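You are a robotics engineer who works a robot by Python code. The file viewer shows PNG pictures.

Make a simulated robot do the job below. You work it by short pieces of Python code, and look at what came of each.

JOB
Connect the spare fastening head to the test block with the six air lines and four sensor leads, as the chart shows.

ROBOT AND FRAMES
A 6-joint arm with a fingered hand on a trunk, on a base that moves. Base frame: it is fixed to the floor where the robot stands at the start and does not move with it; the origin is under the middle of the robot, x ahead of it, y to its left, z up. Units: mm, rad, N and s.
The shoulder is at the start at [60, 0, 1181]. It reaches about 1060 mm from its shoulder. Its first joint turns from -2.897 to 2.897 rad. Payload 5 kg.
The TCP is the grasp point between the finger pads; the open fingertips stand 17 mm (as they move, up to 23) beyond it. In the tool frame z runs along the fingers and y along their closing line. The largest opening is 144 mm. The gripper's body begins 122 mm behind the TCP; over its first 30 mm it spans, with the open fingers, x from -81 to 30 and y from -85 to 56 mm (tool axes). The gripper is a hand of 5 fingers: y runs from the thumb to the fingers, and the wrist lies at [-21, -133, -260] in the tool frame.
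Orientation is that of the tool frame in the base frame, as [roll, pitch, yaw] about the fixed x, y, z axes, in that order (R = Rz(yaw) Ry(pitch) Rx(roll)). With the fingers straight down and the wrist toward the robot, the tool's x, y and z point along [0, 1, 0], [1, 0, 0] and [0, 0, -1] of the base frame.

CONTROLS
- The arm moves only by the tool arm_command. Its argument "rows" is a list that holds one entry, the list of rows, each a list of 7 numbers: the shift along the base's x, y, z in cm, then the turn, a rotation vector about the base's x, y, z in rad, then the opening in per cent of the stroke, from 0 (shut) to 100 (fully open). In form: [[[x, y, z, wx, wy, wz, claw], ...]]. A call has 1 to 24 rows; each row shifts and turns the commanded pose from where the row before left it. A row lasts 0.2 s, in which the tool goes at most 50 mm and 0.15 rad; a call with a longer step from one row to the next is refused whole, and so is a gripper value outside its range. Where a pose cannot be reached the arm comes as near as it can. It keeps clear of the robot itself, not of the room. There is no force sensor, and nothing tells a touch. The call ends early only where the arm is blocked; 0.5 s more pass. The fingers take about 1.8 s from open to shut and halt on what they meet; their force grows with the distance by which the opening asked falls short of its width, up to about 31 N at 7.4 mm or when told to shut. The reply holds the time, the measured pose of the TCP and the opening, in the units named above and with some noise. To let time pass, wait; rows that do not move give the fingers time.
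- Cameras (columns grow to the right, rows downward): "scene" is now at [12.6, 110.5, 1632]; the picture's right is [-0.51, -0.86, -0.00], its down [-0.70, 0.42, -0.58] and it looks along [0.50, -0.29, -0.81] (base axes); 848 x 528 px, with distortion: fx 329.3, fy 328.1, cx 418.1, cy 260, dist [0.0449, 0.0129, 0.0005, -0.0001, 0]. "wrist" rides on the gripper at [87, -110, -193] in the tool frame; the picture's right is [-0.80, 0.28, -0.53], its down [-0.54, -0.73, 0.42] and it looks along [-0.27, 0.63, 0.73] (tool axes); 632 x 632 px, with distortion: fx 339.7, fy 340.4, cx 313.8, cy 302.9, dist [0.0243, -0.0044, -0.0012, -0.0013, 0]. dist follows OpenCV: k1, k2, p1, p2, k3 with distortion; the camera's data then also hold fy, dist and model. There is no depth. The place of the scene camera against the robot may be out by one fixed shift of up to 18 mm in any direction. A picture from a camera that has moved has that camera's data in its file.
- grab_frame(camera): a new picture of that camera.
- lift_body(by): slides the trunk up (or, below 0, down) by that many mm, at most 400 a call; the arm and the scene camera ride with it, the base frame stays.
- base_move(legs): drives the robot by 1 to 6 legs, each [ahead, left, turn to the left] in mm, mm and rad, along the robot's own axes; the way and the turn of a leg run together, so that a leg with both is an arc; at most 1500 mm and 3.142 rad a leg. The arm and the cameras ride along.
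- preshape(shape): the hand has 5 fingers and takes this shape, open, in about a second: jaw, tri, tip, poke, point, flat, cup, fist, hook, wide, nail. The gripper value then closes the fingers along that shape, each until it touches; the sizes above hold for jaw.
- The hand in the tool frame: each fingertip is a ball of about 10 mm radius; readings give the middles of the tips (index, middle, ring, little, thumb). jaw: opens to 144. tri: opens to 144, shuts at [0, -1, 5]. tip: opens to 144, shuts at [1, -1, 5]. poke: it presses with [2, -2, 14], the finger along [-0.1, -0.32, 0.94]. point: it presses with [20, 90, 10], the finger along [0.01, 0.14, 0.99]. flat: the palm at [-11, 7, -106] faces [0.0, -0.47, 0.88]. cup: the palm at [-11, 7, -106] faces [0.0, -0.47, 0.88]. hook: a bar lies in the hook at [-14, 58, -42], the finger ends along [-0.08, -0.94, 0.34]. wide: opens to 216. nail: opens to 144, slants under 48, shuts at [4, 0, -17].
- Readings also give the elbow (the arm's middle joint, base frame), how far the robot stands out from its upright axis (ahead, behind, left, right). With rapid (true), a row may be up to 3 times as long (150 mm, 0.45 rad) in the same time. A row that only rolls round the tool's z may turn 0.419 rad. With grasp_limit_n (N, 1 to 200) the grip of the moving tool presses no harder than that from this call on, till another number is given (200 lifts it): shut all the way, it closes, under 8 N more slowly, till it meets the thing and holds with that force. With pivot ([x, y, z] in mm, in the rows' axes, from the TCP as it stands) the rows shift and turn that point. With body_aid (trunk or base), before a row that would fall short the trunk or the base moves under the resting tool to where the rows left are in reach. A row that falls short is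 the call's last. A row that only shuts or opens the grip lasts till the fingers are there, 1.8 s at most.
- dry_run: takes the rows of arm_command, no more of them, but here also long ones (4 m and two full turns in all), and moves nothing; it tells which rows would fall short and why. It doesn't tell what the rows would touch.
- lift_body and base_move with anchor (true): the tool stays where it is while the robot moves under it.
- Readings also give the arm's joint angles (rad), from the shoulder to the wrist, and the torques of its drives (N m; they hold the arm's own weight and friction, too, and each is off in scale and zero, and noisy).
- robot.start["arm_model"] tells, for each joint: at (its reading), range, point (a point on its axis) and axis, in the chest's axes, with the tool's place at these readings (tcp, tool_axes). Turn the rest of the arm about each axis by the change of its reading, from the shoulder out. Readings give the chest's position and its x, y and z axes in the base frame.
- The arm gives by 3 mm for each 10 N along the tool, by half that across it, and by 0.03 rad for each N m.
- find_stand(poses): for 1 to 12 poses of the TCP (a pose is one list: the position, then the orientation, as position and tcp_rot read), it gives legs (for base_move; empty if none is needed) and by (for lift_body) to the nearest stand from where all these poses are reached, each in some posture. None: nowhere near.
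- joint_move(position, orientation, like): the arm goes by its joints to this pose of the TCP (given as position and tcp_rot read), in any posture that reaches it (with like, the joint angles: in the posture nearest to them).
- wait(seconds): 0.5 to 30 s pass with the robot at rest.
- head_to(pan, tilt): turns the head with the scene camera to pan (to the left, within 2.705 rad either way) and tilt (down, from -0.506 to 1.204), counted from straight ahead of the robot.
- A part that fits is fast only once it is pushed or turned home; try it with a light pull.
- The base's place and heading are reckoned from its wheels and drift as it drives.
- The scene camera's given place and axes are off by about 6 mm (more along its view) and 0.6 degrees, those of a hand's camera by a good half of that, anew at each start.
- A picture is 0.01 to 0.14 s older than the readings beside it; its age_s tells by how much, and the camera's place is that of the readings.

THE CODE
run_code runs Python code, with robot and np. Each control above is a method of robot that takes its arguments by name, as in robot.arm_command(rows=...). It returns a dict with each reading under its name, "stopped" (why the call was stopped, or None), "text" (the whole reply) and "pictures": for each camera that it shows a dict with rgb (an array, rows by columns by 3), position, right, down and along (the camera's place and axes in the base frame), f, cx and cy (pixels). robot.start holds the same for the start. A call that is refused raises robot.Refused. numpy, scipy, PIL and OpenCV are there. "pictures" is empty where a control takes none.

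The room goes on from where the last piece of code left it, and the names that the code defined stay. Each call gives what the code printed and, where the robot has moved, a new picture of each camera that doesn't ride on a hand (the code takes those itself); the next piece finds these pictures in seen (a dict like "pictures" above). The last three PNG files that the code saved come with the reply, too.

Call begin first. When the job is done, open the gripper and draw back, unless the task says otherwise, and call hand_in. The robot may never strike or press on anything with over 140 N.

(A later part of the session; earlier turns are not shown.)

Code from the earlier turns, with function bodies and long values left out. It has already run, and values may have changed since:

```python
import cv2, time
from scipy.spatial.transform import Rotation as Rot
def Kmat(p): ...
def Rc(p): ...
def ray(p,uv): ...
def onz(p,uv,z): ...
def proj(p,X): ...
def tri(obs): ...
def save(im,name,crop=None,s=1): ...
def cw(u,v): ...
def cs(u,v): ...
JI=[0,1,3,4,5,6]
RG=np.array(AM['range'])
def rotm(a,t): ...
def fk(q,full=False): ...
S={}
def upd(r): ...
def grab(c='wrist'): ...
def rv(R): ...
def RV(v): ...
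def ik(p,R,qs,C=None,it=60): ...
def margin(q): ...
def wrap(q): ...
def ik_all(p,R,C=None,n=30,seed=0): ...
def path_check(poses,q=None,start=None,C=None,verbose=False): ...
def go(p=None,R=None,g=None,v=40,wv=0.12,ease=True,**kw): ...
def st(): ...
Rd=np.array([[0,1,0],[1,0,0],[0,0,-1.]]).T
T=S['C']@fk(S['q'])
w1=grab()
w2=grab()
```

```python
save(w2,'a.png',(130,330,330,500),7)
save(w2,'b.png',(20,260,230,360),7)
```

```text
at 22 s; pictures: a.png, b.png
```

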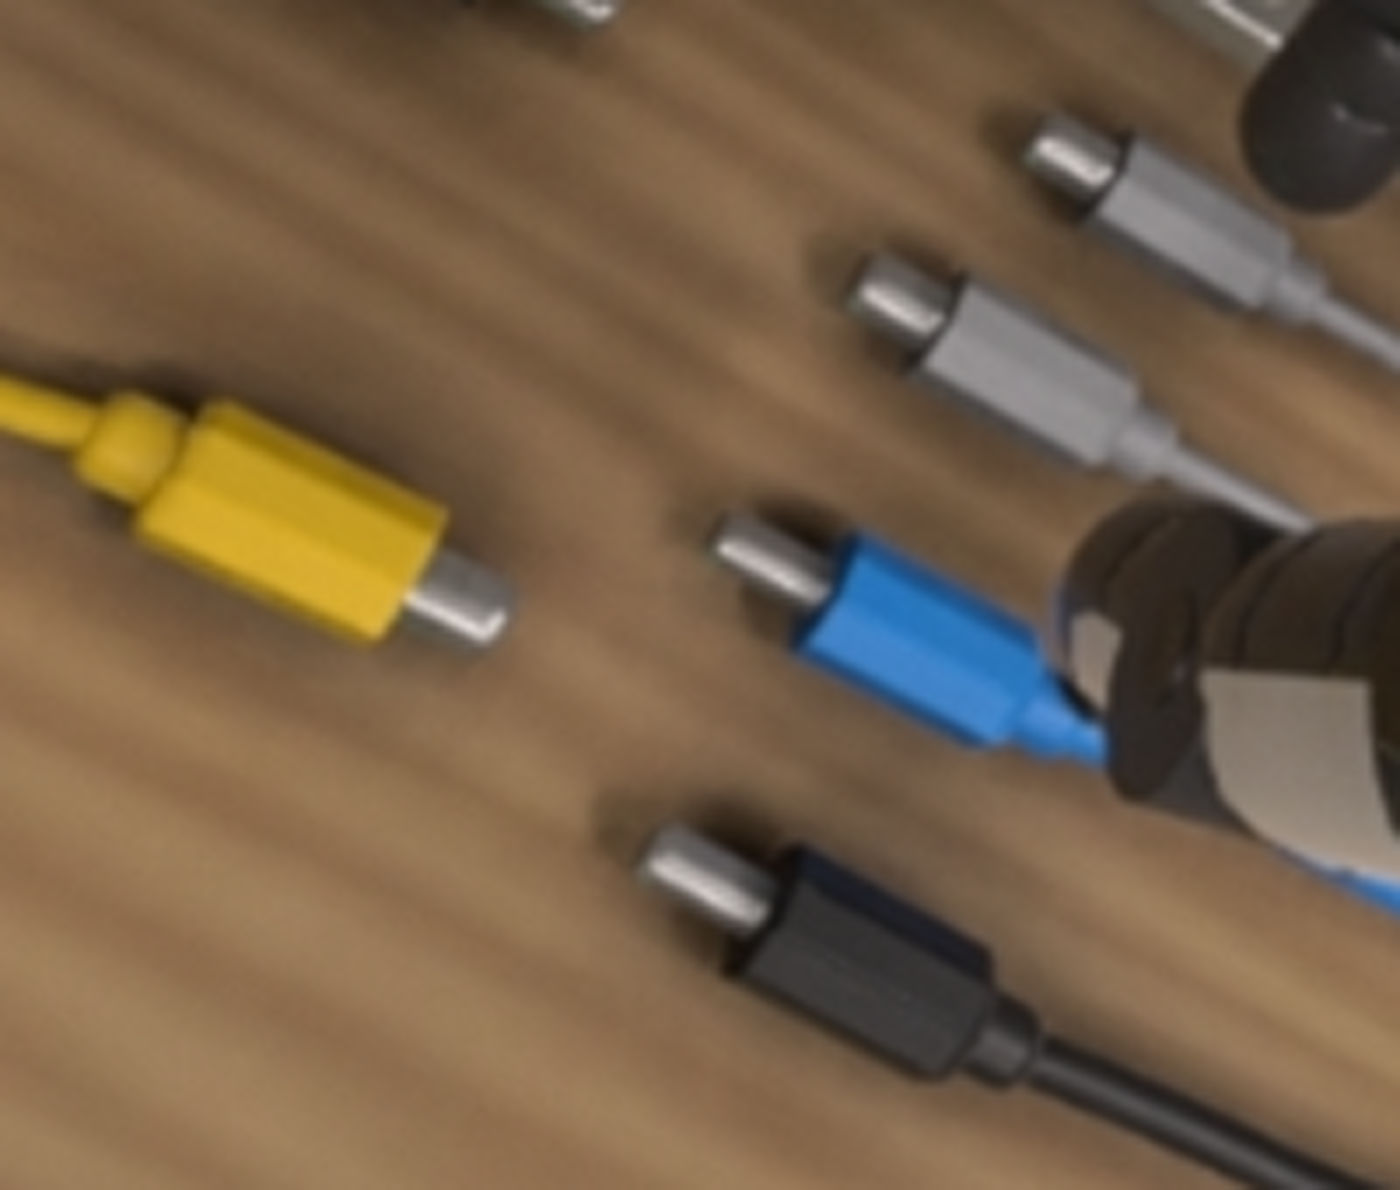

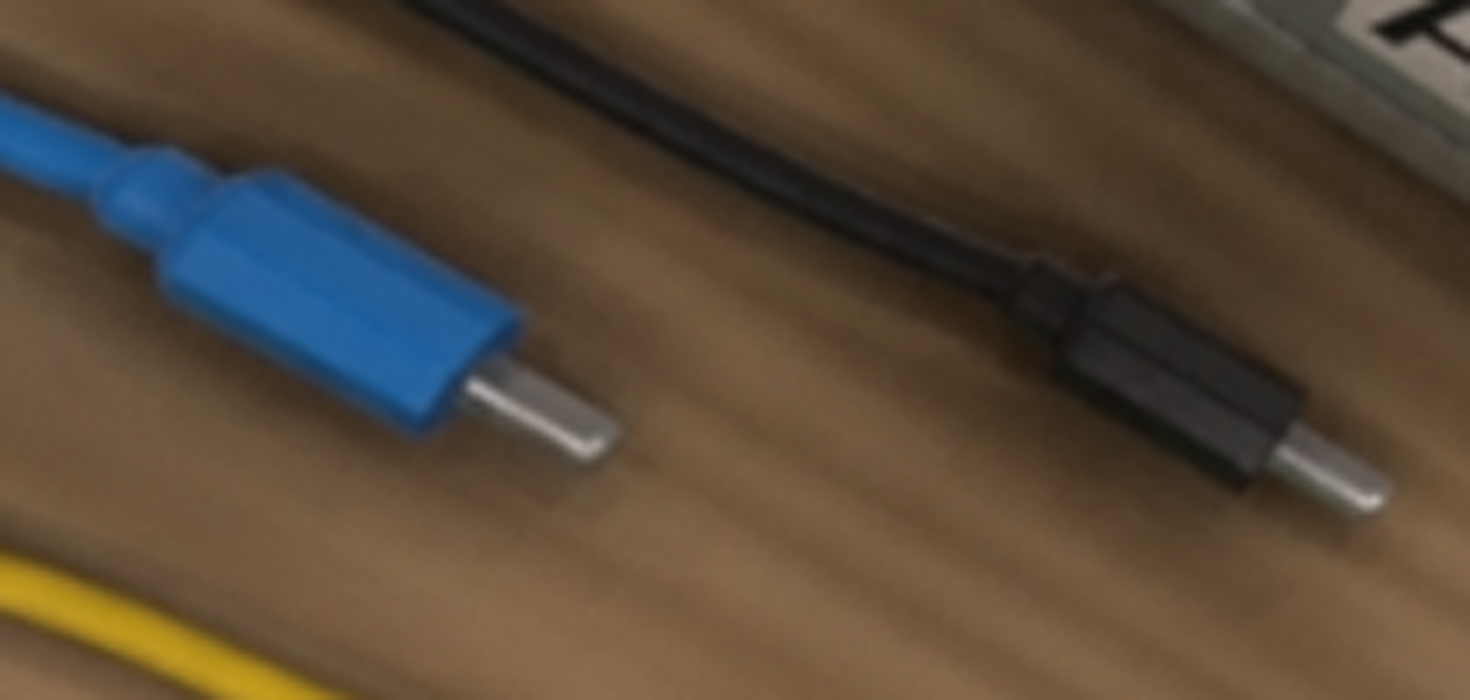

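```python
UP=np.array([0,0,1.])
def Rpick(psi,a):
    d=np.array([np.cos(psi),np.sin(psi),0]);x=np.cos(a)*d+np.sin(a)*UP;z=np.sin(a)*d-np.cos(a)*UP
    return np.array([x,np.cross(z,x),z]).T
def Rins(psi,a):
    e=np.array([np.cos(psi),np.sin(psi),0]);d=-UP;x=np.cos(a)*d-np.sin(a)*e;z=np.sin(a)*d+np.cos(a)*e
    return np.array([x,np.cross(z,x),z]).T
D=np.deg2rad
def Cat(x,y,dz=0,h=0):
    C=np.eye(4);C[:3,:3]=RV([0,0,h]);C[:3,3]=[x,y,1181.7+dz];return C
C=Cat(0,-300)
for nm,p in [('A',[672,-219,925]),('K',[674,-621,925]),('1',[860,-219,975]),('10',[860,-622,975])]:
    for psi in (-20,0,20):
        print(nm,psi,[(np.round(q,2),round(s)) for q,s in ik_all(p,Rins(D(psi),D(35)),C,n=20) if q[1]<1.5 and abs(q[0])<1.7])
for psi in range(-180,180,30):
    print('pick',psi,[(np.round(q,2),round(s)) for q,s in ik_all([520,-300,870],Rpick(D(psi),D(35)),C,n=20) if abs(q[0])<1.7])
```

```text
A -20 [(array([-0.06,  0.52,  0.  ,  2.3 ,  2.48,  0.93,  1.87]), 92), (array([-0.06,  0.52,  0.  ,  2.3 , -0.17, -0.93, -0.78]), 89)]
A 0 [(array([0.13, 0.57, 0.  , 2.19, 1.78, 1.03, 2.07]), 94), (array([ 0.13,  0.57,  0.  ,  2.19, -0.81, -1.03, -0.52]), 94)]
A 20 [(array([0.24, 0.67, 0.  , 1.97, 1.19, 1.23, 2.2 ]), 112), (array([ 0.24,  0.67,  0.  ,  1.97, -1.27, -1.23, -0.27]), 112)]
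K -20 [(array([0.79, 0.76, 0.  , 1.78, 1.29, 1.13, 2.34]), 103), (array([ 0.79,  0.77,  0.  ,  1.78, -1.23, -1.13, -0.18]), 103)]
K 0 [(array([0.84, 0.92, 0.  , 1.47, 0.81, 1.47, 2.35]), 106), (array([ 0.84,  0.92,  0.  ,  1.47, -1.49, -1.47,  0.06]), 102)]
K 20 [(array([0.83, 1.14, 0.  , 1.03, 0.38, 1.9 , 2.24]), 77), (array([ 0.83,  1.14,  0.  ,  1.03, -1.54, -1.9 ,  0.32]), 70)]
1 -20 [(array([-0.04,  0.72,  0.  ,  1.69,  2.24,  0.53,  2.38]), 56), (array([-0.04,  0.72,  0.  ,  1.69, -0.63, -0.53, -0.49]), 56)]
1 0 [(array([0.09, 0.79, 0.  , 1.55, 1.49, 0.85, 2.67]), 78), (array([ 0.09,  0.79,  0.  ,  1.55, -1.21, -0.85, -0.03]), 78)]
1 20 [(array([0.17, 0.96, 0.  , 1.25, 0.98, 1.25, 2.7 ]), 92), (array([ 0.17,  0.96,  0.  ,  1.25, -1.47, -1.25,  0.25]), 89)]
10 -20 [(array([0.59, 1.  , 0.  , 1.17, 1.17, 0.99, 2.88]), 78), (array([ 0.59,  1.  ,  0.  ,  1.17, -1.44, -0.99,  0.26]), 77)]
10 0 [(array([0.65, 1.3 , 0.  , 0.6 , 0.72, 1.51, 2.87]), 43), (array([ 0.65,  1.3 ,  0.  ,  0.6 , -1.54, -1.51,  0.61]), 40)]
10 20 []
pick -180 [(array([ 0.21,  1.02,  0.  ,  1.34, -0.06,  1.83, -2.38]), 97), (array([ 0.21,  1.02,  0.  ,  1.34, -2.05, -1.83,  1.92]), 91)]
pick -150 [(array([ 0.05,  1.1 ,  0.  ,  1.18, -0.44,  2.08, -2.72]), 80), (array([ 0.05,  1.1 ,  0.  ,  1.18, -2.17, -2.08,  1.83]), 75)]
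pick -120 [(array([-0.12,  1.08,  0.  ,  1.22, -2.43, -2.1 ,  1.57]), 77)]
pick -90 [(array([-0.27,  0.96,  0.  ,  1.45, -2.82, -1.88,  1.21]), 95)]
pick -60 []
pick -30 [(array([-0.48,  0.65,  0.  ,  2.12,  2.5 , -1.21,  0.79]), 119)]
pick 0 [(array([-0.43,  0.52,  0.  ,  2.44, -1.9 ,  0.97, -2.77]), 86), (array([-0.43,  0.52,  0.  ,  2.44,  1.76, -0.97,  0.89]), 86)]
pick 30 []
pick 60 []
pick 90 [(array([ 0.48,  0.57,  0.  ,  2.31, -1.12, -0.9 ,  1.43]), 88), (array([ 0.48,  0.57,  0.  ,  2.31,  1.55,  0.9 , -2.19]), 88)]
pick 120 [(array([ 0.46,  0.72,  0.  ,  1.97,  0.85,  1.14, -2.03]), 116), (array([ 0.46,  0.72,  0.  ,  1.97, -1.67, -1.14,  1.73]), 114)]
pick 150 [(array([ 0.36,  0.88,  0.  ,  1.63,  0.36,  1.48, -2.12]), 116), (array([ 0.36,  0.88,  0.  ,  1.63, -1.93, -1.48,  1.88]), 111)]
at 22 s; pictures: none, as the robot has not moved
```

```python
def base(legs,**kw):
    off=None
    C0=S['C'].copy()
    r=upd(robot.base_move(legs=legs,**kw))
    S['pc']=S['p'].copy();S['Rc']=S['R'].copy()
    print(r['robot x, y, heading']);return r
go([540,-220,1120],Rd)
base([[0,-380,0]]);st()
upd(robot.head_to(pan=-0.15,tilt=0.85))
w=grab();save(w,'w.png',s=2)
```

```text
[3.0, -387.8, -0.0]
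p [ 541.  -604.5 1118.4] err [0. 0. 0.] rerr [0. 0. 0.] w 34.3 q [ 0.607  0.002  0.     2.047 -2.334 -0.738  2.307] t 26.8
at 28 s; pictures: scene, w.png
```

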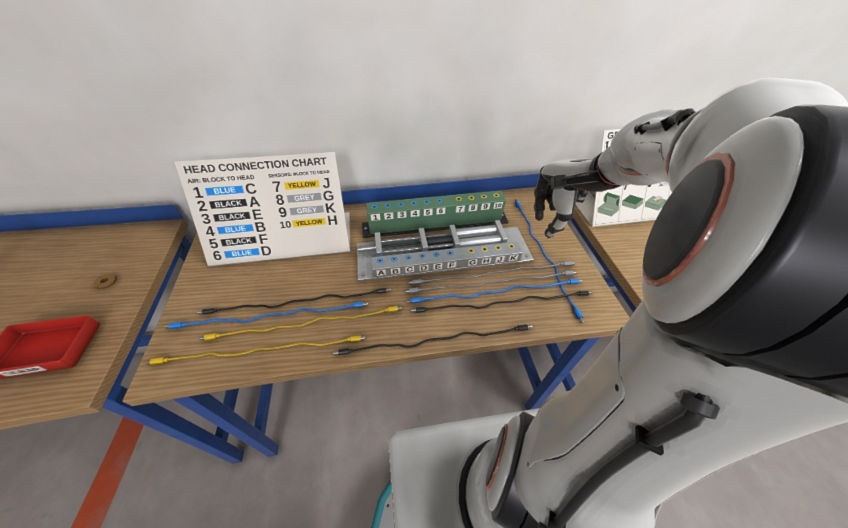

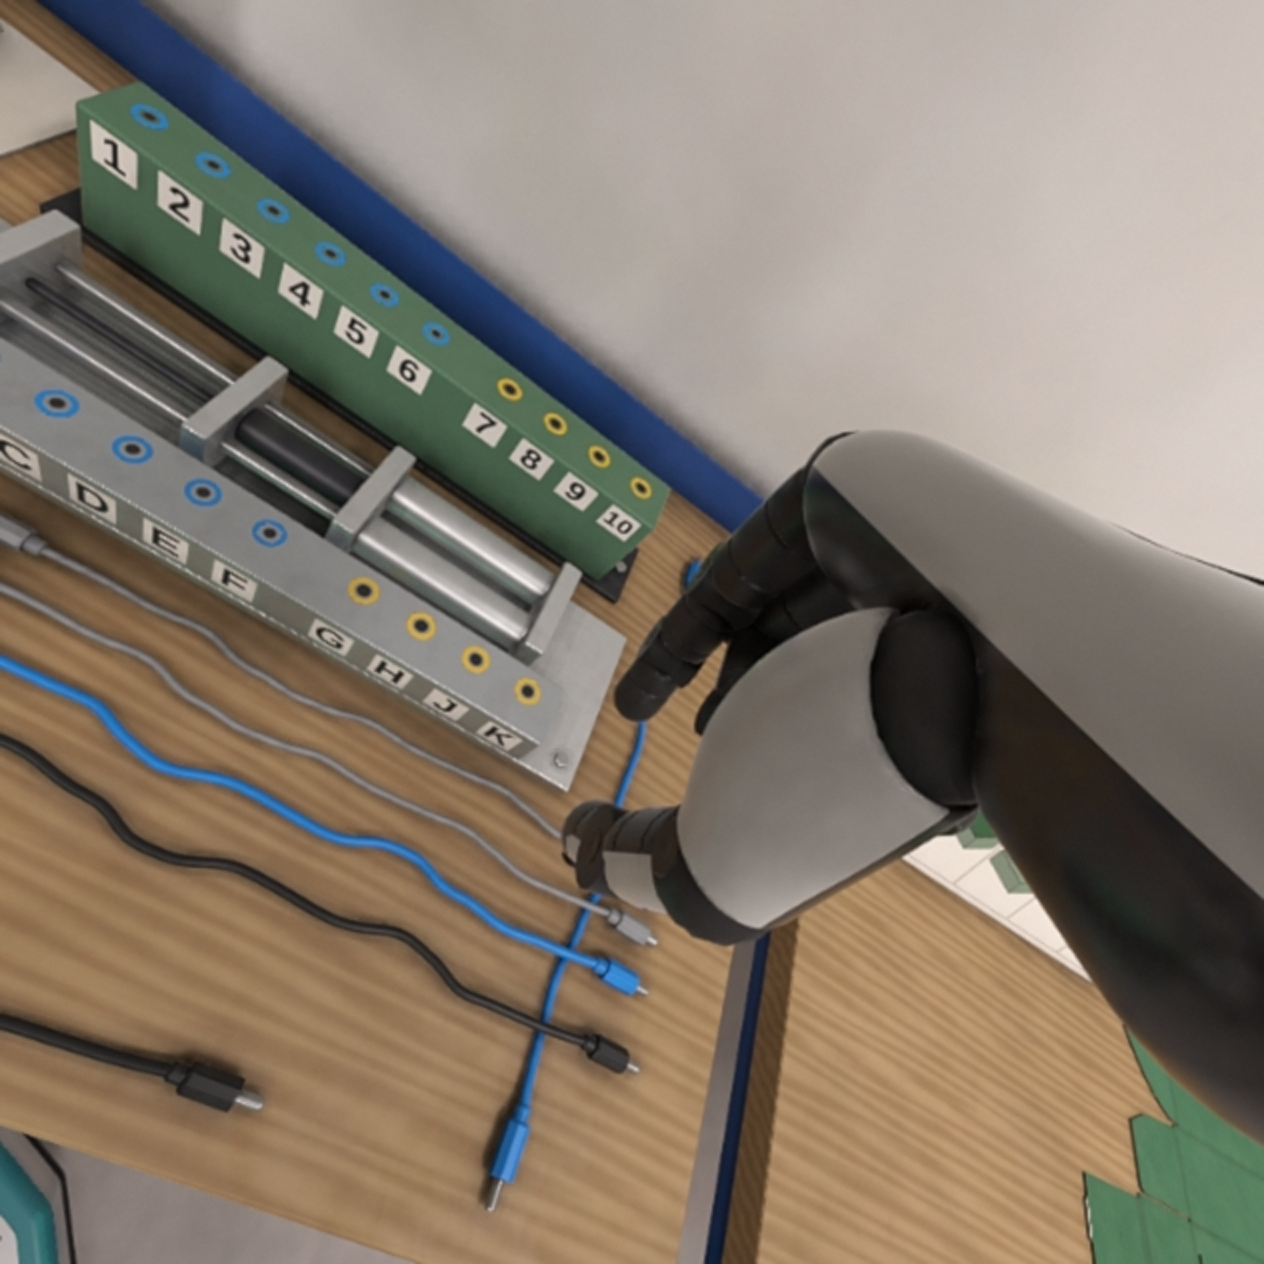

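```python
for i in range(4):
    w=grab();print(list(w['position']),list(w['along']))
for i in range(4):
    r=robot.wait(seconds=0.5);print(r['position'],r['tcp_rot'],r['joint angles'],r['chest position'])
names=[str(i) for i in range(1,11)]+list('ABCDEFGHJK')
offs=np.array([0,42,84,126,168,210,275,317,359,401.])
SOCK={}
for i in range(10):
    SOCK[names[i]]=np.array([860,-219.5-offs[i],957.]);SOCK[names[10+i]]=np.array([673,-219.5-offs[i],907.])
def ortho(p,c,half,res,ax=None):
    hx,hy=(half,half) if np.isscalar(half) else half
    a=np.arange(-hx,hx+1e-6,res);b=np.arange(-hy,hy+1e-6,res)
    ex,ey=(np.array([0,-1.,0]),np.array([-1.,0,0])) if ax is None else ax   # picture right, picture down
    A,B=np.meshgrid(a,b);X=np.array(c)+A[...,None]*ex+B[...,None]*ey
    uv=proj(p,X.reshape(-1,3)).reshape(*A.shape,2).astype(np.float32)
    return cv2.remap(p['rgb'],uv[...,0],uv[...,1],cv2.INTER_CUBIC),X
save(np.vstack([ortho(w,[860,-420,957],(230,25),0.3)[0],ortho(w,[673,-420,907],(230,25),0.3)[0]]),'a.png')
```

```text
[np.float64(432.1), np.float64(-519.0), np.float64(1313.6)] [np.float64(0.6255), np.float64(-0.2638), np.float64(-0.7343)]
[np.float64(432.1), np.float64(-519.0), np.float64(1313.6)] [np.float64(0.6255), np.float64(-0.2638), np.float64(-0.7343)]
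[np.float64(432.1), np.float64(-519.0), np.float64(1313.6)] [np.float64(0.6255), np.float64(-0.2638), np.float64(-0.7343)]
[np.float64(432.1), np.float64(-519.0), np.float64(1313.6)] [np.float64(0.6255), np.float64(-0.2638), np.float64(-0.7343)]
[540.9, -605.0, 1118.3] [-3.138, -0.001, 1.573] [0.607, 0.002, 0.0, 2.047, -2.334, -0.737, 2.307] [1.3, -387.7, 1180.0]
[540.9, -605.0, 1118.3] [-3.138, -0.001, 1.573] [0.607, 0.002, 0.0, 2.047, -2.334, -0.737, 2.307] [1.3, -387.7, 1180.0]
[540.9, -605.0, 1118.3] [-3.138, -0.001, 1.573] [0.607, 0.002, 0.0, 2.049, -2.334, -0.737, 2.307] [1.3, -387.7, 1180.0]
[540.9, -605.0, 1118.3] [-3.138, -0.001, 1.573] [0.607, 0.002, 0.0, 2.049, -2.334, -0.737, 2.307] [1.3, -387.7, 1180.0]
at 30 s; pictures: scene, a.png
```

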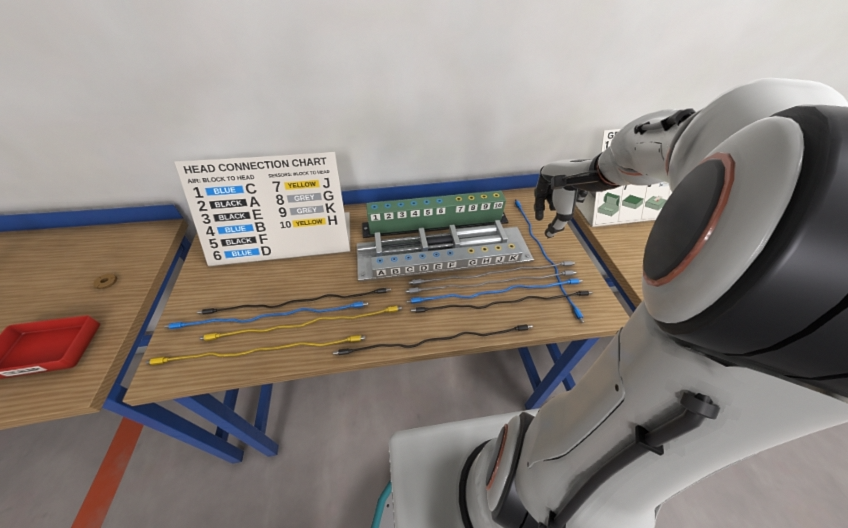

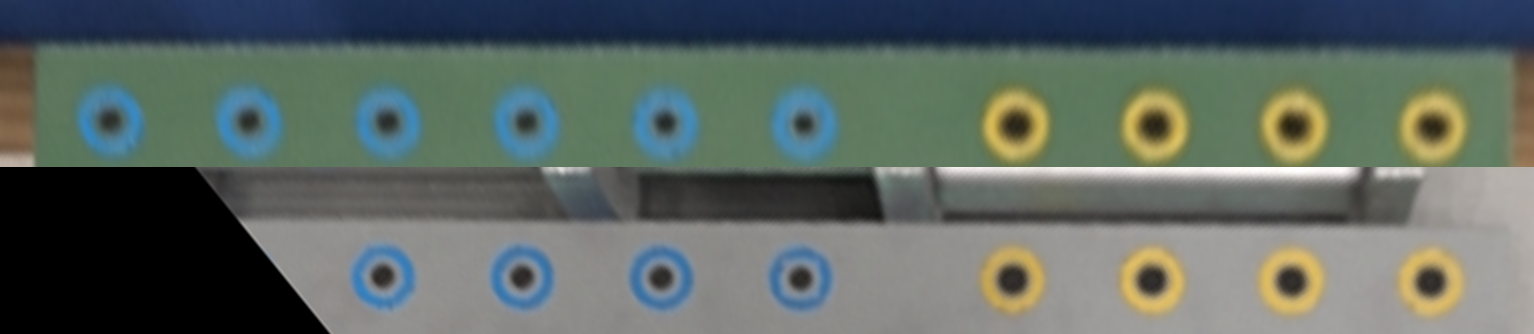

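```python
def find_ring(p,name,c=None,half=26,res=0.25):
    c=SOCK[name] if c is None else c
    uv=proj(p,c);H,W=p['rgb'].shape[:2]
    if (np.array(c)-p['position'])@p['along']<50 or not(12<uv[0]<W-12 and 12<uv[1]<H-12): return None
    im,X=ortho(p,c,half,res);f=im.astype(np.float32)
    blue=names.index(name)%10<6
    sc=(f[...,2]-f[...,0]) if blue else (f[...,0]-f[...,2])
    n=int(12/res);yy,xx=np.mgrid[-n:n+1,-n:n+1]*res;rr=np.hypot(xx,yy)
    t=cv2.GaussianBlur(((rr>6.3)&(rr<9.7)).astype(np.float32),(0,0),0.9/res)
    t2=cv2.GaussianBlur((rr<4).astype(np.float32),(0,0),0.9/res)[n-int(6.5/res):n+int(6.5/res)+1,n-int(6.5/res):n+int(6.5/res)+1]
    m=cv2.matchTemplate(sc,t,cv2.TM_CCOEFF_NORMED)
    k=n-int(6.5/res)
    m2=cv2.matchTemplate(-f.mean(2),t2,cv2.TM_CCOEFF_NORMED)[k:-k,k:-k]
    mm=m+m2
    i,j=np.unravel_index(mm.argmax(),mm.shape)
    if m[i,j]<0.55 or m2[i,j]<0.6 or i in(0,mm.shape[0]-1) or j in(0,mm.shape[1]-1): return None
    di=0.5*(mm[i-1,j]-mm[i+1,j])/(mm[i-1,j]-2*mm[i,j]+mm[i+1,j]);dj=0.5*(mm[i,j-1]-mm[i,j+1])/(mm[i,j-1]-2*mm[i,j]+mm[i,j+1])
    P=X[i+n,j+n]+np.array([-di*res,-dj*res,0])
    return proj(p,P),P,mm[i,j]/2
for n in names:
    SOCK[n]=SOCK[n]+[-10,0,0]
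    print(n,find_ring(w,n))
def snap(c='wrist'):
    p=grab(c);p['tp']=S['p'].copy();p['tR']=S['R'].copy();p['q']=S['q'].copy();return p
a0=D(35)
cal=[]
poses=[([600,-600,1060],Rd),([650,-480,1040],Rd),([560,-420,1060],RV([0,0,0.4])@Rd),([640,-560,1040],Rpick(D(100),D(20))),([600,-450,1060],Rpick(D(120),D(35))),
([620,-420,1090],Rins(D(15),D(55))),([640,-450,1060],Rins(0,D(40))),([673,-300,1000],Rins(0,D(35))),([673,-560,1000],Rins(0,D(35))),([800,-560,1060],Rins(0,D(35))),([820,-320,1060],Rins(0,D(35))),([700,-420,1100],Rins(D(-15),D(55))),([600,-600,1100],Rd)]
poses=[(np.array(p,float),R) for p,R in poses]
print(path_check(poses,verbose=True))
```

```text
1 (array([74.3  , 57.938]), array([ 848.772, -222.991,  957.   ]), np.float32(0.94271433))
2 (array([106.175,  82.102]), array([ 848.544, -264.666,  957.   ]), np.float32(0.9380802))
3 (array([136.284, 104.911]), array([ 848.335, -306.275,  957.   ]), np.float32(0.93689966))
4 (array([164.826, 126.467]), array([ 848.214, -347.872,  957.   ]), np.float32(0.93236315))
5 (array([191.924, 146.942]), array([ 848.051, -389.546,  957.   ]), np.float32(0.9245732))
6 (array([217.644, 166.429]), array([ 847.762, -431.247,  957.   ]), np.float32(0.91505885))
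7 (array([254.486, 194.237]), array([ 847.446, -494.708,  957.   ]), np.float32(0.9034722))
8 (array([277.296, 211.402]), array([ 847.29 , -536.369,  957.   ]), np.float32(0.89969397))
9 (array([299.101, 227.817]), array([ 847.084, -578.031,  957.   ]), np.float32(0.8946508))
10 (array([320.03 , 243.561]), array([ 846.865, -619.768,  957.   ]), np.float32(0.8951876))
A None
B None
C (array([ 28.143, 201.136]), array([ 665.271, -304.768,  907.   ]), np.float32(0.9372171))
D (array([ 65.819, 224.152]), array([ 665.031, -346.508,  907.   ]), np.float32(0.9251851))
E (array([101.184, 245.766]), array([ 664.796, -388.276,  907.   ]), np.float32(0.92827094))
F (array([134.444, 266.089]), array([ 664.59 , -430.054,  907.   ]), np.float32(0.93024164))
G (array([181.419, 294.873]), array([ 664.235, -493.656,  907.   ]), np.float32(0.957054))
H (array([210.21 , 312.509]), array([ 664.052, -535.485,  907.   ]), np.float32(0.95707893))
J (array([237.472, 329.287]), array([ 663.8  , -577.298,  907.   ]), np.float32(0.95449734))
K (array([263.398, 345.234]), array([ 663.595, -619.113,  907.   ]), np.float32(0.9507274))
[ 0.529  0.193  0.     1.977 -2.301 -0.573  2.221] 0.56 65.0 0.0
[ 0.25   0.224  0.     1.992 -2.566 -0.379  2.581] 0.3 44.5 0.0
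[ 0.27   0.013  0.     2.195 -2.174 -0.632  2.015] 0.37 70.1 0.0
[ 0.581  0.47   0.     1.703 -1.953 -1.036  2.211] 0.79 102.5 0.0
[ 0.5    0.54   0.     1.637 -1.794 -1.491  2.327] 0.68 114.0 0.0
[ 0.402  0.292  0.     1.857 -1.788 -1.436  0.655] 0.71 117.4 0.0
[ 0.468  0.252  0.     2.125 -1.447 -1.143  0.121] 0.44 109.2 0.0
[ 0.116  0.368  0.     2.222 -0.959 -0.937 -0.341] 0.34 86.5 0.0
[ 0.645  0.559  0.     1.894 -1.395 -1.292 -0.034] 0.67 114.5 0.0
[ 0.521  0.697  0.     1.473 -1.481 -1.259  0.29 ] 1.09 99.0 0.0
[ 0.121  0.556  0.     1.709 -1.316 -0.865  0.097] 0.86 81.2 0.0
[ 0.265  0.249  0.     1.888 -1.812 -0.865  0.827] 0.68 87.8 0.0
[ 0.529  0.142  0.     1.933 -2.374 -0.662  2.358] 0.49 74.7 0.0
{'q': array([ 0.529,  0.142,  0.   ,  1.933, -2.374, -0.662,  2.358]), 'margin': np.float64(0.3), 'smin': np.float64(44.5), 'err': np.float64(0.0), 'jump': np.float64(0.2)}
at 30 s; pictures: none, as the robot has not moved
```

```python
S['g']=11
cal=[];cals=[]
for p,R in poses:
    go(p,R);upd(robot.wait(seconds=0.5));cal.append(snap());cals.append(snap('scene'))
    print(S['p']-p,rv(S['R']@R.T),S['C'][:3,3])
save(np.vstack([np.hstack([cal[i]['rgb'] for i in (5,6,7)]),np.hstack([cal[i]['rgb'] for i in (8,9,10)])]),'w.png')
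save(np.vstack([np.hstack([cals[i]['rgb'][:400,200:800] for i in (4,6,7)]),np.hstack([cals[i]['rgb'][:400,200:800] for i in (8,9,10)])]),'a.png')
```

```text
[ 0.  -0.6  2.1] [0.001 0.004 0.002] [   3.2 -388.4 1179.9]
[2.5 0.2 2.2] [-0.     0.004  0.001] [   3.4 -388.  1179.9]
[-0.3 -1.4  3.3] [ 0.002 -0.001 -0.001] [   3.  -387.9 1179.9]
[ 1.6 -2.   1.4] [ 0.002 -0.002 -0.002] [   3.5 -388.6 1179.9]
[ 1.8 -2.4 -0.4] [ 0.003  0.    -0.003] [   3.6 -388.4 1179.9]
[-0.4 -1.   0.9] [ 0.001  0.004 -0.005] [   3.4 -388.1 1179.9]
[0.  0.  2.1] [-0.001  0.005  0.004] [   3.2 -388.1 1179.9]
[0.7 0.3 1.8] [0.001 0.001 0.001] [   1.4 -386.5 1180.4]
[ 0.3 -2.7  2. ] [0.    0.001 0.002] [   1.2 -388.4 1181.6]
[1.8 0.1 0.8] [0.001 0.002 0.003] [   1.7 -388.4 1181.6]
[-0.4  0.1  1.4] [0.001 0.002 0.003] [   2.9 -386.5 1180.6]
[ 1.1 -1.4  1.7] [ 0.    -0.    -0.001] [   2.5 -386.7 1180.6]
[0.9 0.2 1.9] [-0.003  0.003  0.001] [   1.5 -387.6 1181.3]
at 64 s; pictures: scene, w.png, a.png
```

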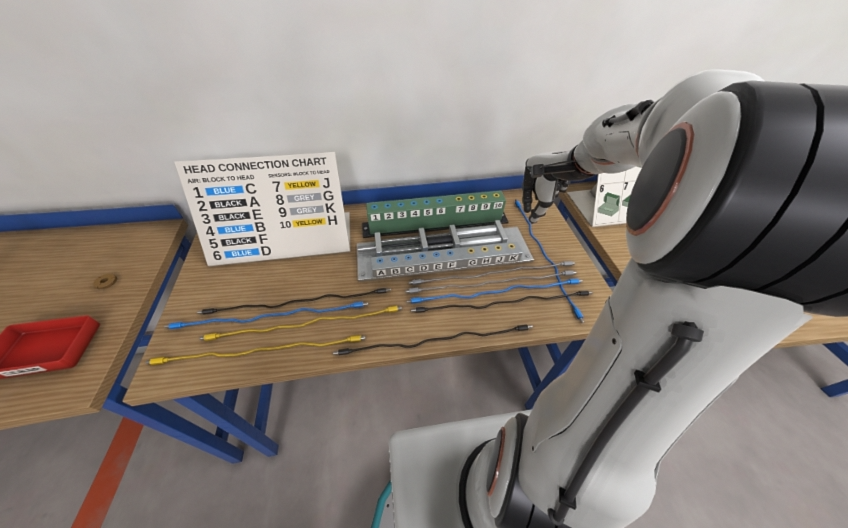

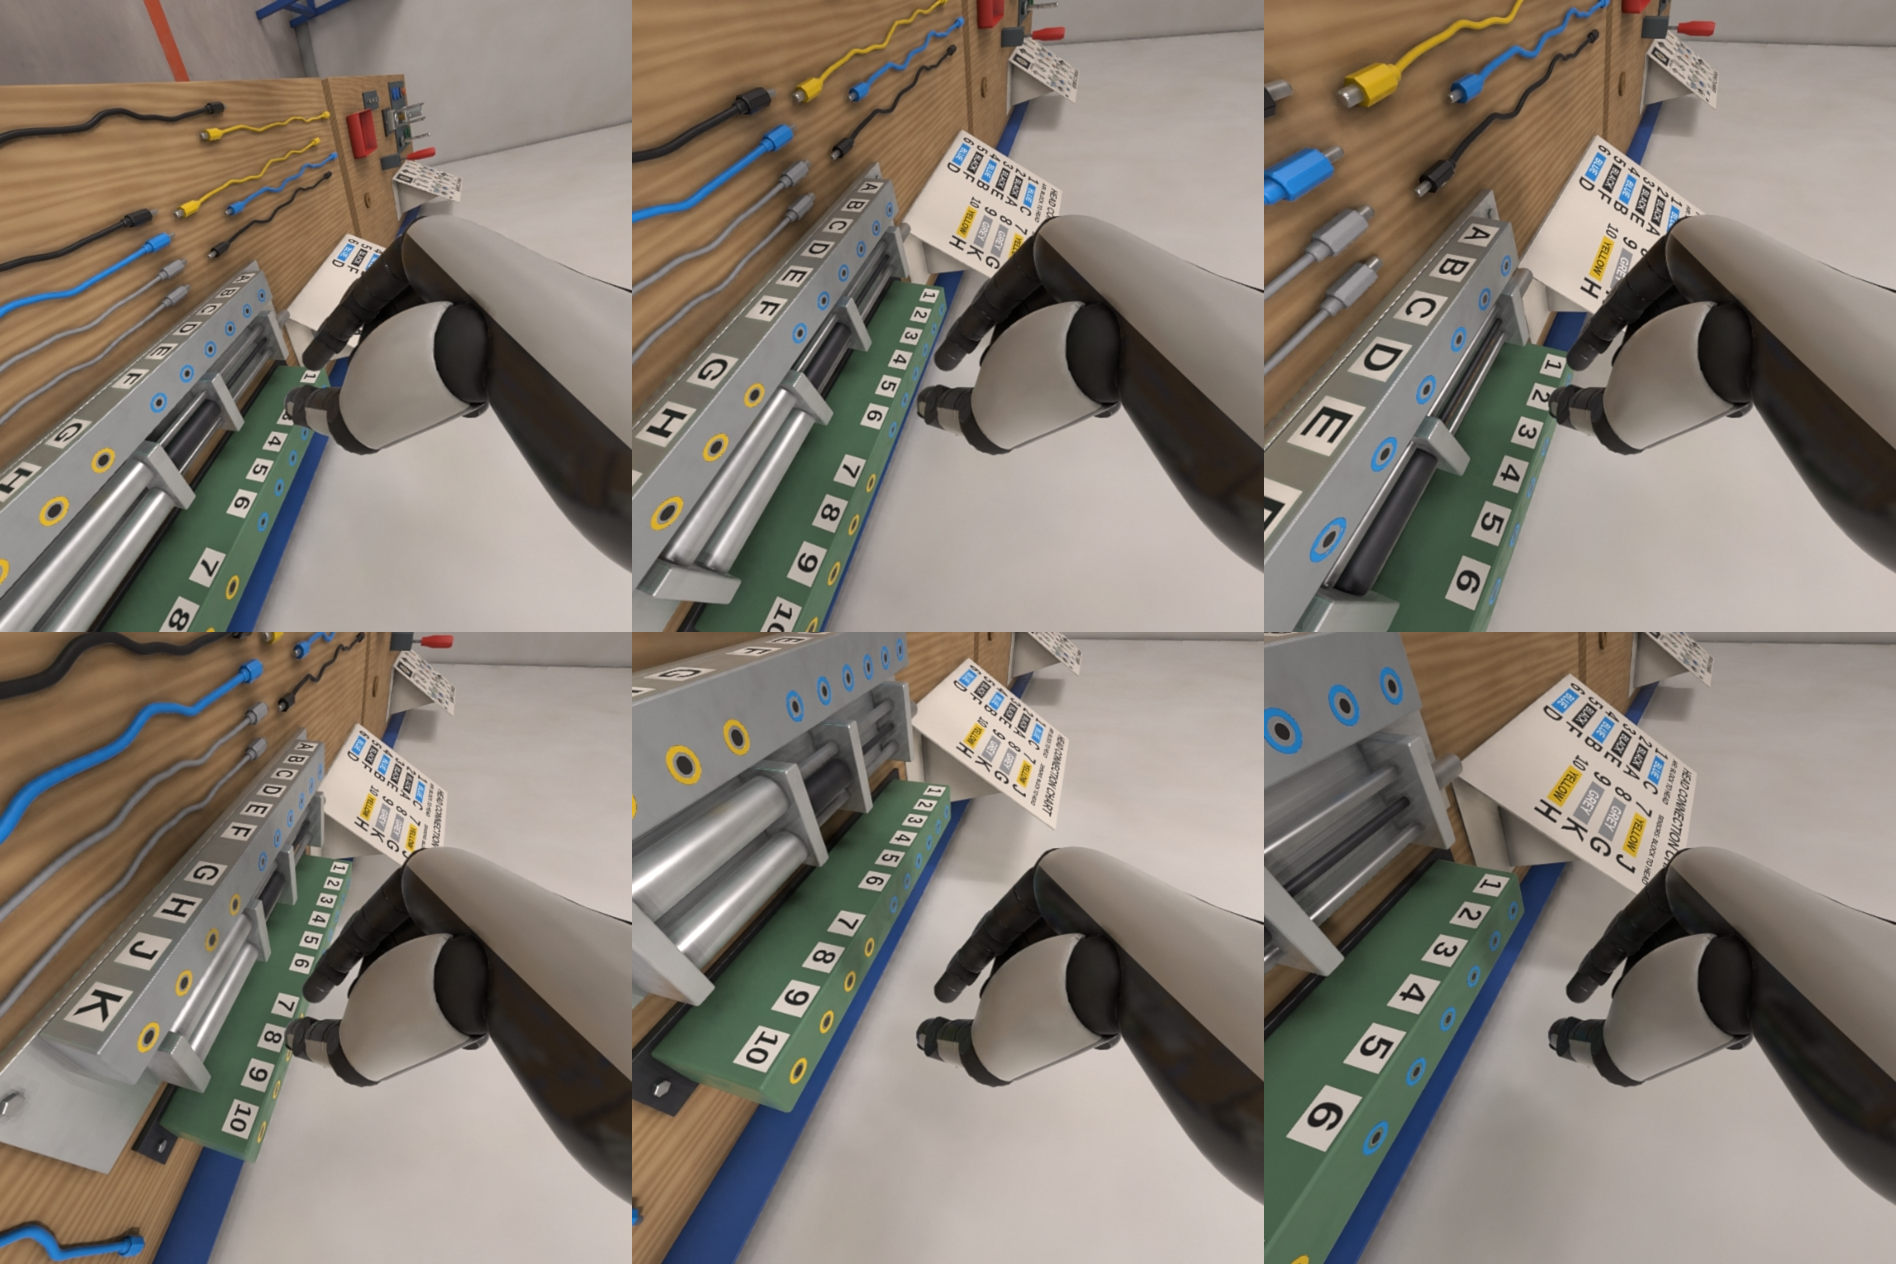

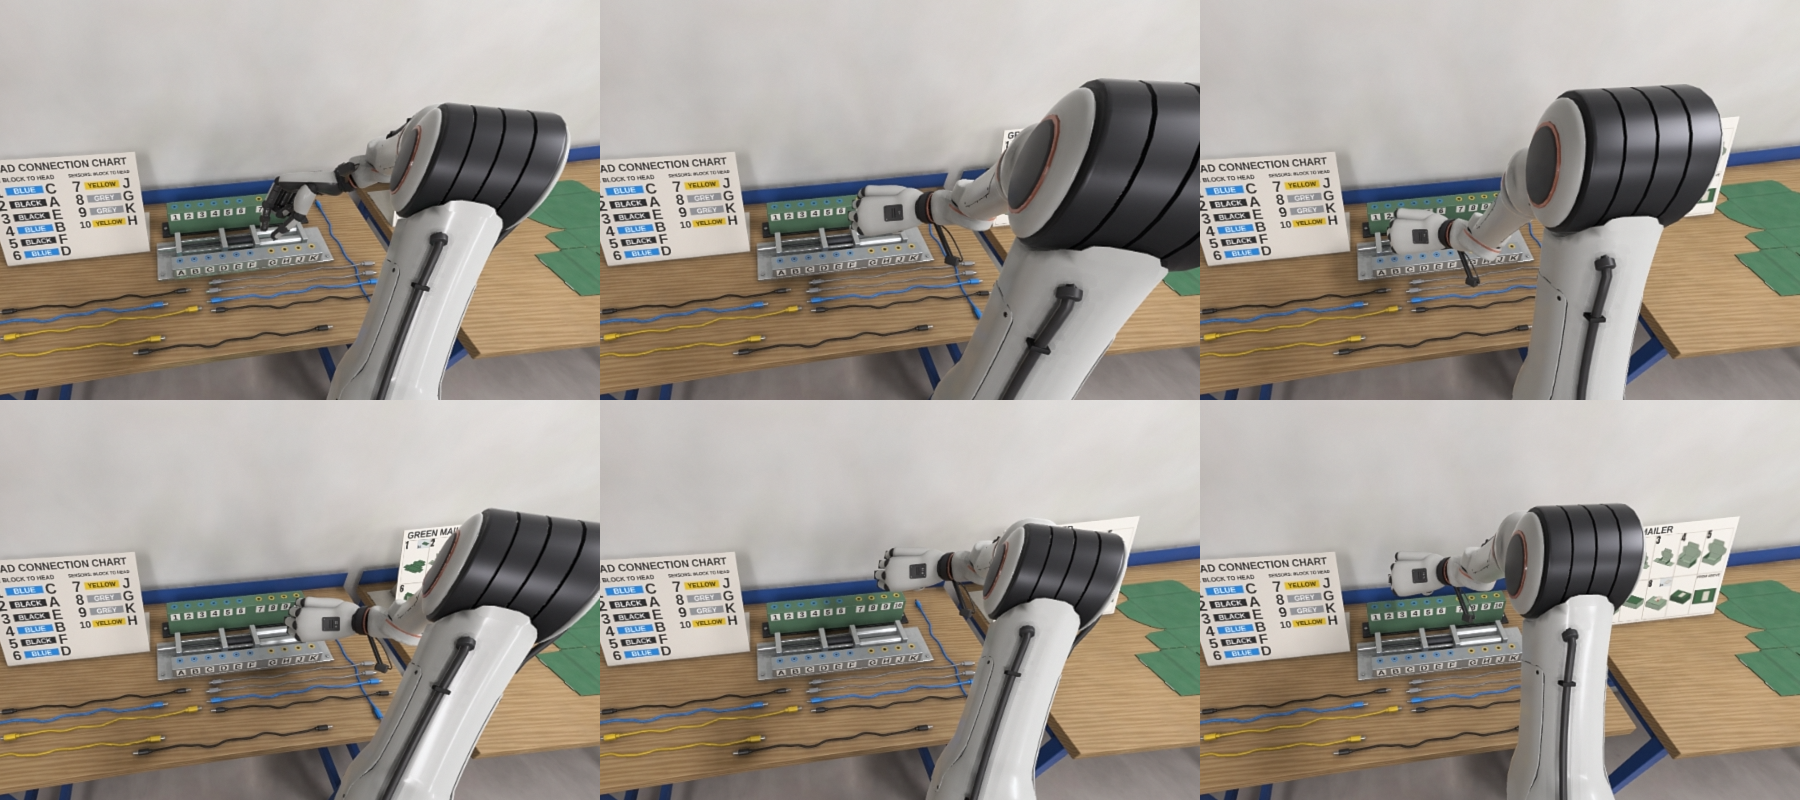

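```python
from scipy.optimize import least_squares
obs=[]
for k,p in enumerate(cal):
    for n in names:
        d=SOCK[n]-p['position']
        if -d[2]/np.linalg.norm(d)<0.28: continue
        f=find_ring(p,n)
        if f and f[2]>0.8: obs.append((k,n,f[0]))
print(len(obs),[sum(o[0]==k for o in obs) for k in range(len(cal))])
# camera in tool frame as given
for p in cal: print(p['tR'].T@(p['position']-p['tp']), rv(p['tR'].T@Rc(p)))
def corr(p,x):
    R=Rc(p);q=dict(p);q['position']=np.array(p['position'])+R@x[:3];R2=R@RV(x[3:6]);q['right'],q['down'],q['along']=R2.T
    return q
def sockets(x):
    out={}
    o=np.r_[np.arange(6)*x[8],5*x[8]+x[9]+np.arange(4)*x[8]]
    for i in range(10):
        out[names[i]]=x[0:3]+o[i]*np.array([np.sin(x[3]),-np.cos(x[3]),0])
        out[names[10+i]]=x[4:7]+o[i]*np.array([np.sin(x[7]),-np.cos(x[7]),0])
    return out
def res(x,per=False):
    so=sockets(x[6:16]);cs_=[corr(p,x[:6]+(x[16+6*k:22+6*k] if per else 0)) for k,p in enumerate(cal)]
    r=[]
    for k in range(len(cal)):
        oo=[o for o in obs if o[0]==k]
        if oo: r.append((np.atleast_2d(proj(cs_[k],[so[o[1]] for o in oo]))-np.array([o[2] for o in oo])).ravel())
    r=np.concatenate(r)
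    if per: r=np.r_[r,(x[16:].reshape(-1,6)/np.array([.5,.5,.5,.0015,.0015,.0015])*0.15).ravel()]
    return r
x0=np.r_[np.zeros(6),849,-223,957,0,666,-221,907,0,42,64]
s=least_squares(res,x0,loss='soft_l1',f_scale=0.5,x_scale=[1,1,1,.003,.003,.003]+[1,1,1,.003]*2+[.1,.3]);print(s.x,np.sqrt(np.mean(s.fun**2)))
s2=least_squares(lambda x:res(x,True),np.r_[s.x,np.zeros(6*len(cal))],loss='soft_l1',f_scale=0.3,x_scale='jac');print(s2.x[:16],np.sqrt(np.mean(s2.fun[:2*len(obs)]**2)));print(s2.x[16:].reshape(-1,6)*[1,1,1,1000,1000,1000])
```

```text
147 [17, 15, 11, 16, 10, 12, 13, 6, 2, 4, 8, 16, 17]
[  87.432 -108.902 -192.923] [-0.613  0.802  2.483]
[  86.032 -110.193 -193.705] [-0.61   0.804  2.481]
[  88.528 -108.814 -191.997] [-0.613  0.802  2.481]
[  88.996 -109.166 -193.142] [-0.614  0.798  2.481]
[  89.611 -110.955 -194.551] [-0.612  0.797  2.48 ]
[  86.778 -109.149 -193.01 ] [-0.612  0.804  2.481]
[  88.932 -109.863 -193.308] [-0.611  0.8    2.48 ]
[  87.937 -110.729 -195.272] [-0.609  0.803  2.481]
[  86.293 -108.09  -193.555] [-0.609  0.803  2.484]
[  88.017 -109.37  -195.19 ] [-0.614  0.801  2.484]
[  87.643 -109.479 -192.398] [-0.61   0.799  2.483]
[  87.151 -109.41  -193.695] [-0.61   0.801  2.479]
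[  86.149 -108.898 -193.578] [-0.61   0.803  2.481]
[   0.962   -0.189   -8.947    0.006   -0.004   -0.001  847.634 -215.427  961.964   -0.     662.343 -215.322  911.877   -0.001   42.089   63.866] 0.5289374646323932
[  -0.527   -0.562   -8.164    0.004   -0.001    0.002  847.478 -216.642  961.75    -0.004  662.771 -215.841  912.062   -0.005   41.938   63.881] 0.042752060488742666
[[ 0.14   0.312 -0.059  0.086 -1.759 -0.993]
 [ 0.054  0.194  0.217 -1.622 -0.118 -0.28 ]
 [ 0.384 -0.074 -0.466  0.195  0.89   0.206]
 [ 0.323  0.093 -0.528  0.005 -0.183  0.407]
 [ 0.102 -0.628  1.074  1.969  0.708  1.625]
 [ 0.011 -0.108 -0.347 -0.322  0.536  0.154]
 [ 0.355  0.386 -0.42   0.18   0.857 -1.538]
 [-0.025 -0.085  1.279 -0.463  0.961  0.875]
 [ 0.077 -0.016  0.262 -0.079  0.396  0.088]
 [-0.391 -0.049  0.403  0.524 -0.693 -0.453]
 [-0.091 -0.12  -0.573  0.363  0.258 -0.285]
 [-0.598 -0.017  0.148 -0.45  -0.252  0.037]
 [-0.423  0.057 -0.368 -0.261 -2.093  0.164]]
at 64 s; pictures: none, as the robot has not moved
```

```python
cal0=cal
Ptc=np.mean([p['tR'].T@(p['position']-p['tp']) for p in cal],0);Rtc=Rot.from_matrix([p['tR'].T@Rc(p) for p in cal]).mean().as_matrix()
print(Ptc)
def fromtcp(p,tp,tR,P=None,R=None):
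    q=dict(p);q['position']=tp+tR@(Ptc if P is None else P);q['right'],q['down'],q['along']=(tR@(Rtc if R is None else R)).T;return q
xs=[1,1,1,.003,.003,.003]+[1,1,1,.003]*2+[.1,.3]
for nm,cc in [('given',cal0),('tcp',[fromtcp(p,p['tp'],p['tR']) for p in cal0]),('cmd',[fromtcp(p,*poses[k]) for k,p in enumerate(cal0)])]:
    cal=cc
    s=least_squares(res,x0,x_scale=xs);print(nm,s.x,np.sqrt(np.mean(s.fun**2)))
def res2(y):
    global cal
    cal=[dict(p,f=p['f']*(1+y[0]),fy=p['fy']*(1+y[0]),cx=p['cx']+y[1],cy=p['cy']+y[2]) for p in cal0]
    return res(y[3:],True)
s3=least_squares(res2,np.r_[0,0,0,s2.x],x_scale='jac');print(s3.x[:3],s3.x[3:19],np.sqrt(np.mean(s3.fun[:2*len(obs)]**2)))
cal=cal0
print(S['r']['fingertips'])
p=cal[9];im=cv2.resize(p['rgb'][320:450,260:390],None,fx=8,fy=8,interpolation=cv2.INTER_CUBIC).copy()
for x,col in [(np.zeros(6),(255,0,0)),(s2.x[:6],(0,255,0))]:
    c=corr(fromtcp(p,np.zeros(3),np.eye(3)),x)
    for t in (0,4):
        F=np.array(S['r']['fingertips'][t]);uv=proj(c,F);rad=340*10/((F-c['position'])@c['along'])
        cv2.circle(im,tuple(np.round((uv-[260,320]+.5)*8).astype(int)),int(rad*8),col,1)
save(im,'a.png')
```

```text
[  87.654 -109.463 -193.563]
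given [   0.707   -0.307   -8.621    0.006   -0.003   -0.001  847.533 -215.642  961.902   -0.     662.39  -215.617  912.111   -0.002   42.081   63.558] 0.5028684576042374
tcp [  -1.051   -1.007   -7.119    0.005   -0.002   -0.001  848.471 -214.464  960.37    -0.001  663.338 -214.23   910.437   -0.002   42.04    64.138] 0.616799620154518
cmd [   1.737   -0.765   -8.664    0.006   -0.004   -0.     846.41  -215.434  961.885   -0.001  661.854 -214.939  911.631   -0.002   41.991   63.647] 0.7540254340634752
[-0.001 -0.672 -0.362] [  -1.002   -0.556   -7.557    0.005   -0.002    0.001  847.483 -216.339  961.536   -0.003  662.697 -215.702  911.621   -0.003   41.96    63.911] 0.033326545902992256
[[1.1, 17.0, 5.9], [-11.8, -5.2, -67.1], [-35.9, -10.3, -78.9], [-52.5, -12.0, -87.4], [-0.5, -18.8, 5.7]]
at 64 s; pictures: a.png
```

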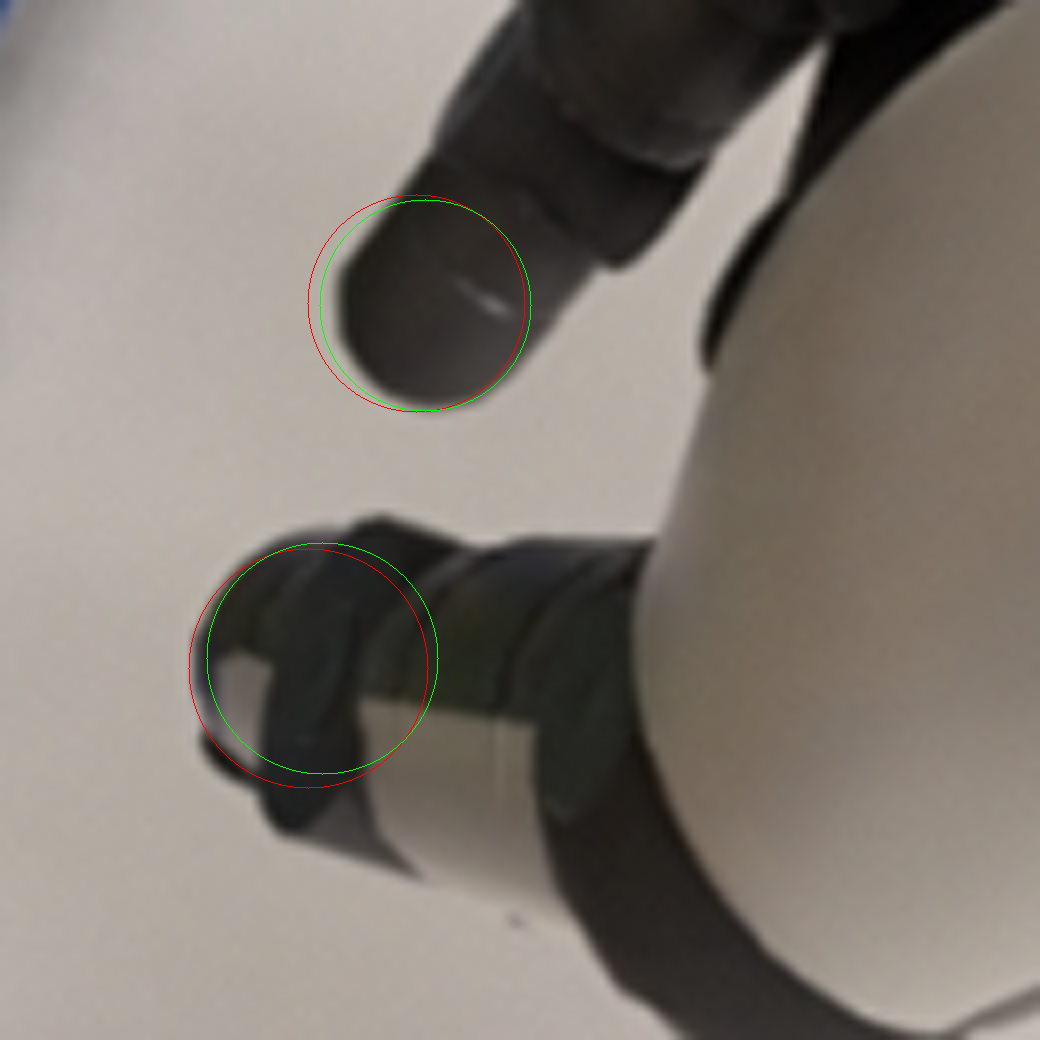

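```python
offs=np.r_[np.arange(6)*42,274+np.arange(4)*42.]
LOC={}
for i in range(10):
    LOC[names[i]]=np.array([185,-offs[i],50.]);LOC[names[10+i]]=np.array([0,-offs[i],0.])
def setW(W):
    S['W']=np.array(W,float)
    for n in names: SOCK[n]=S['W'][:3]+RV([0,0,W[3]])@LOC[n]
def res3(x):
    so={n:x[6:9]+RV([0,0,x[9]])@LOC[n] for n in names};r=[];pr=[]
    for k,p in enumerate(cal):
        e=x[16+6*k:22+6*k];c=corr(p,x[:6]+e);oo=[o for o in obs if o[0]==k]
        r.append((np.atleast_2d(proj(c,[so[o[1]] for o in oo]))-np.array([o[2] for o in oo])).ravel()/0.08)
        pr.append(e/np.array([.6,.6,.6,.0015,.0015,.0015]))
        c2=corr(fromtcp(p,p['tp'],p['tR']),x[:6])
        pr.append(np.r_[(c2['position']-c['position'])/0.8,rv(Rc(c2)@Rc(c).T)/0.002])
    return np.concatenate(r+pr+[x[10:16]])
s4=least_squares(res3,np.r_[s2.x[:6],662.7,-215.8,912,-0.003,np.zeros(6+6*len(cal))],x_scale='jac')
print(s4.x[:10]*[1,1,1,1e3,1e3,1e3,1,1,1,1e3],np.sqrt(np.mean(s4.fun**2)))
print('sd',np.sqrt(np.diag(np.linalg.inv(s4.jac.T@s4.jac)))[:10]*[1,1,1,1e3,1e3,1e3,1,1,1,1e3]);print(s4.x[16:].reshape(-1,6).std(0)*[1,1,1,1e3,1e3,1e3])
HE=s4.x[:6].copy();setW(s4.x[6:10])
calc=[corr(p,HE+s4.x[16+6*k:22+6*k]) for k,p in enumerate(cal)]
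_c=corr(fromtcp(cal[0],np.zeros(3),np.eye(3)),HE);PC=_c['position'];RC=Rc(_c);print(PC)
# table height by plane sweep
for (i,j,c) in [(0,3,[470,-470]),(2,5,[500,-200]),(1,2,[630,-120]),(5,6,[480,-330]),(0,12,[480,-650])]:
    sc=[]
    zs=np.arange(850,872,0.5)
    for z in zs:
        a=ortho(calc[i],[*c,z],22,0.5)[0].astype(np.float32).mean(2);b=ortho(calc[j],[*c,z],22,0.5)[0].astype(np.float32).mean(2)
        sc.append(np.corrcoef(a.ravel(),b.ravel())[0,1] if a.std()>0 and b.std()>0 else 0)
    print(i,j,zs[np.argmax(sc)],max(sc))
sc_=grab('scene');P=np.array([560,-330,1250.]);y=P-sc_['position'];y/=np.linalg.norm(y);z=np.array([0,1,0.]);z-=y*(z@y);z/=np.linalg.norm(z);Rs=np.array([np.cross(y,z),y,z]).T
print(path_check([(P,Rs)],verbose=True))
```

```text
[  -1.144   -0.713   -7.42     4.327   -0.404    0.999  663.44  -214.856  910.959   -3.91 ] 0.5972750916932956
sd [0.409 0.233 0.565 0.578 0.425 0.525 0.368 0.376 0.541 0.684]
[0.452 0.251 0.677 0.815 1.02  0.836]
[  90.933 -113.924 -198.684]
0 3 860.5 -0.1356882316049402
2 5 865.5 0.6306399365082548
1 2 850.0 0
5 6 862.0 0.9806980818936967
0 12 867.0 0.9981660293734659
[ 0.486 -0.002  0.     2.183 -1.439 -1.407  3.513] -0.51 136.2 0.0
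{'q': array([ 0.486, -0.002,  0.   ,  2.183, -1.439, -1.407,  3.513]), 'margin': np.float64(-0.51), 'smin': np.float64(84.2), 'err': np.float64(0.0), 'jump': np.float64(0.11)}
at 64 s; pictures: none, as the robot has not moved
```

```python
for ang in (-90,-60,-30,30,60,90):
    R=RV(y*D(ang))@Rs;print(ang,R[:,2],path_check([(P,R)]))
```

```text
-90 [-0.597 -0.    -0.802] {'q': array([-0.094,  0.279,  0.   ,  1.315, -2.615, -1.884,  3.944]), 'margin': np.float64(-0.94), 'smin': np.float64(81.9), 'err': np.float64(0.0), 'jump': np.float64(0.22)}
-60 [-0.466  0.496 -0.733] {'q': array([ 0.148,  0.166,  0.   ,  1.526, -2.291, -1.674,  3.868]), 'margin': np.float64(-0.87), 'smin': np.float64(84.6), 'err': np.float64(0.0), 'jump': np.float64(0.2)}
-30 [-0.21   0.859 -0.467] {'q': array([ 0.357,  0.062,  0.   ,  1.836, -1.912, -1.49 ,  3.71 ]), 'margin': np.float64(-0.71), 'smin': np.float64(85.9), 'err': np.float64(0.0), 'jump': np.float64(0.17)}
30 [0.387 0.859 0.335] {'q': array([ 0.463,  0.002,  0.   ,  2.51 , -0.824, -1.469,  3.334]), 'margin': np.float64(-0.33), 'smin': np.float64(83.1), 'err': np.float64(0.0), 'jump': np.float64(0.1)}
60 [0.569 0.496 0.656] {'q': array([ 0.157,  0.118,  0.   ,  2.717,  0.069, -1.771,  3.339]), 'margin': np.float64(-0.34), 'smin': np.float64(75.3), 'err': np.float64(0.0), 'jump': np.float64(0.17)}
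90 [ 0.597 -0.     0.802] {'q': array([-0.376,  0.268,  0.   ,  2.661,  1.132, -2.055,  3.661]), 'margin': np.float64(-0.66), 'smin': np.float64(63.0), 'err': np.float64(0.0), 'jump': np.float64(0.18)}
at 64 s; pictures: none, as the robot has not moved
```

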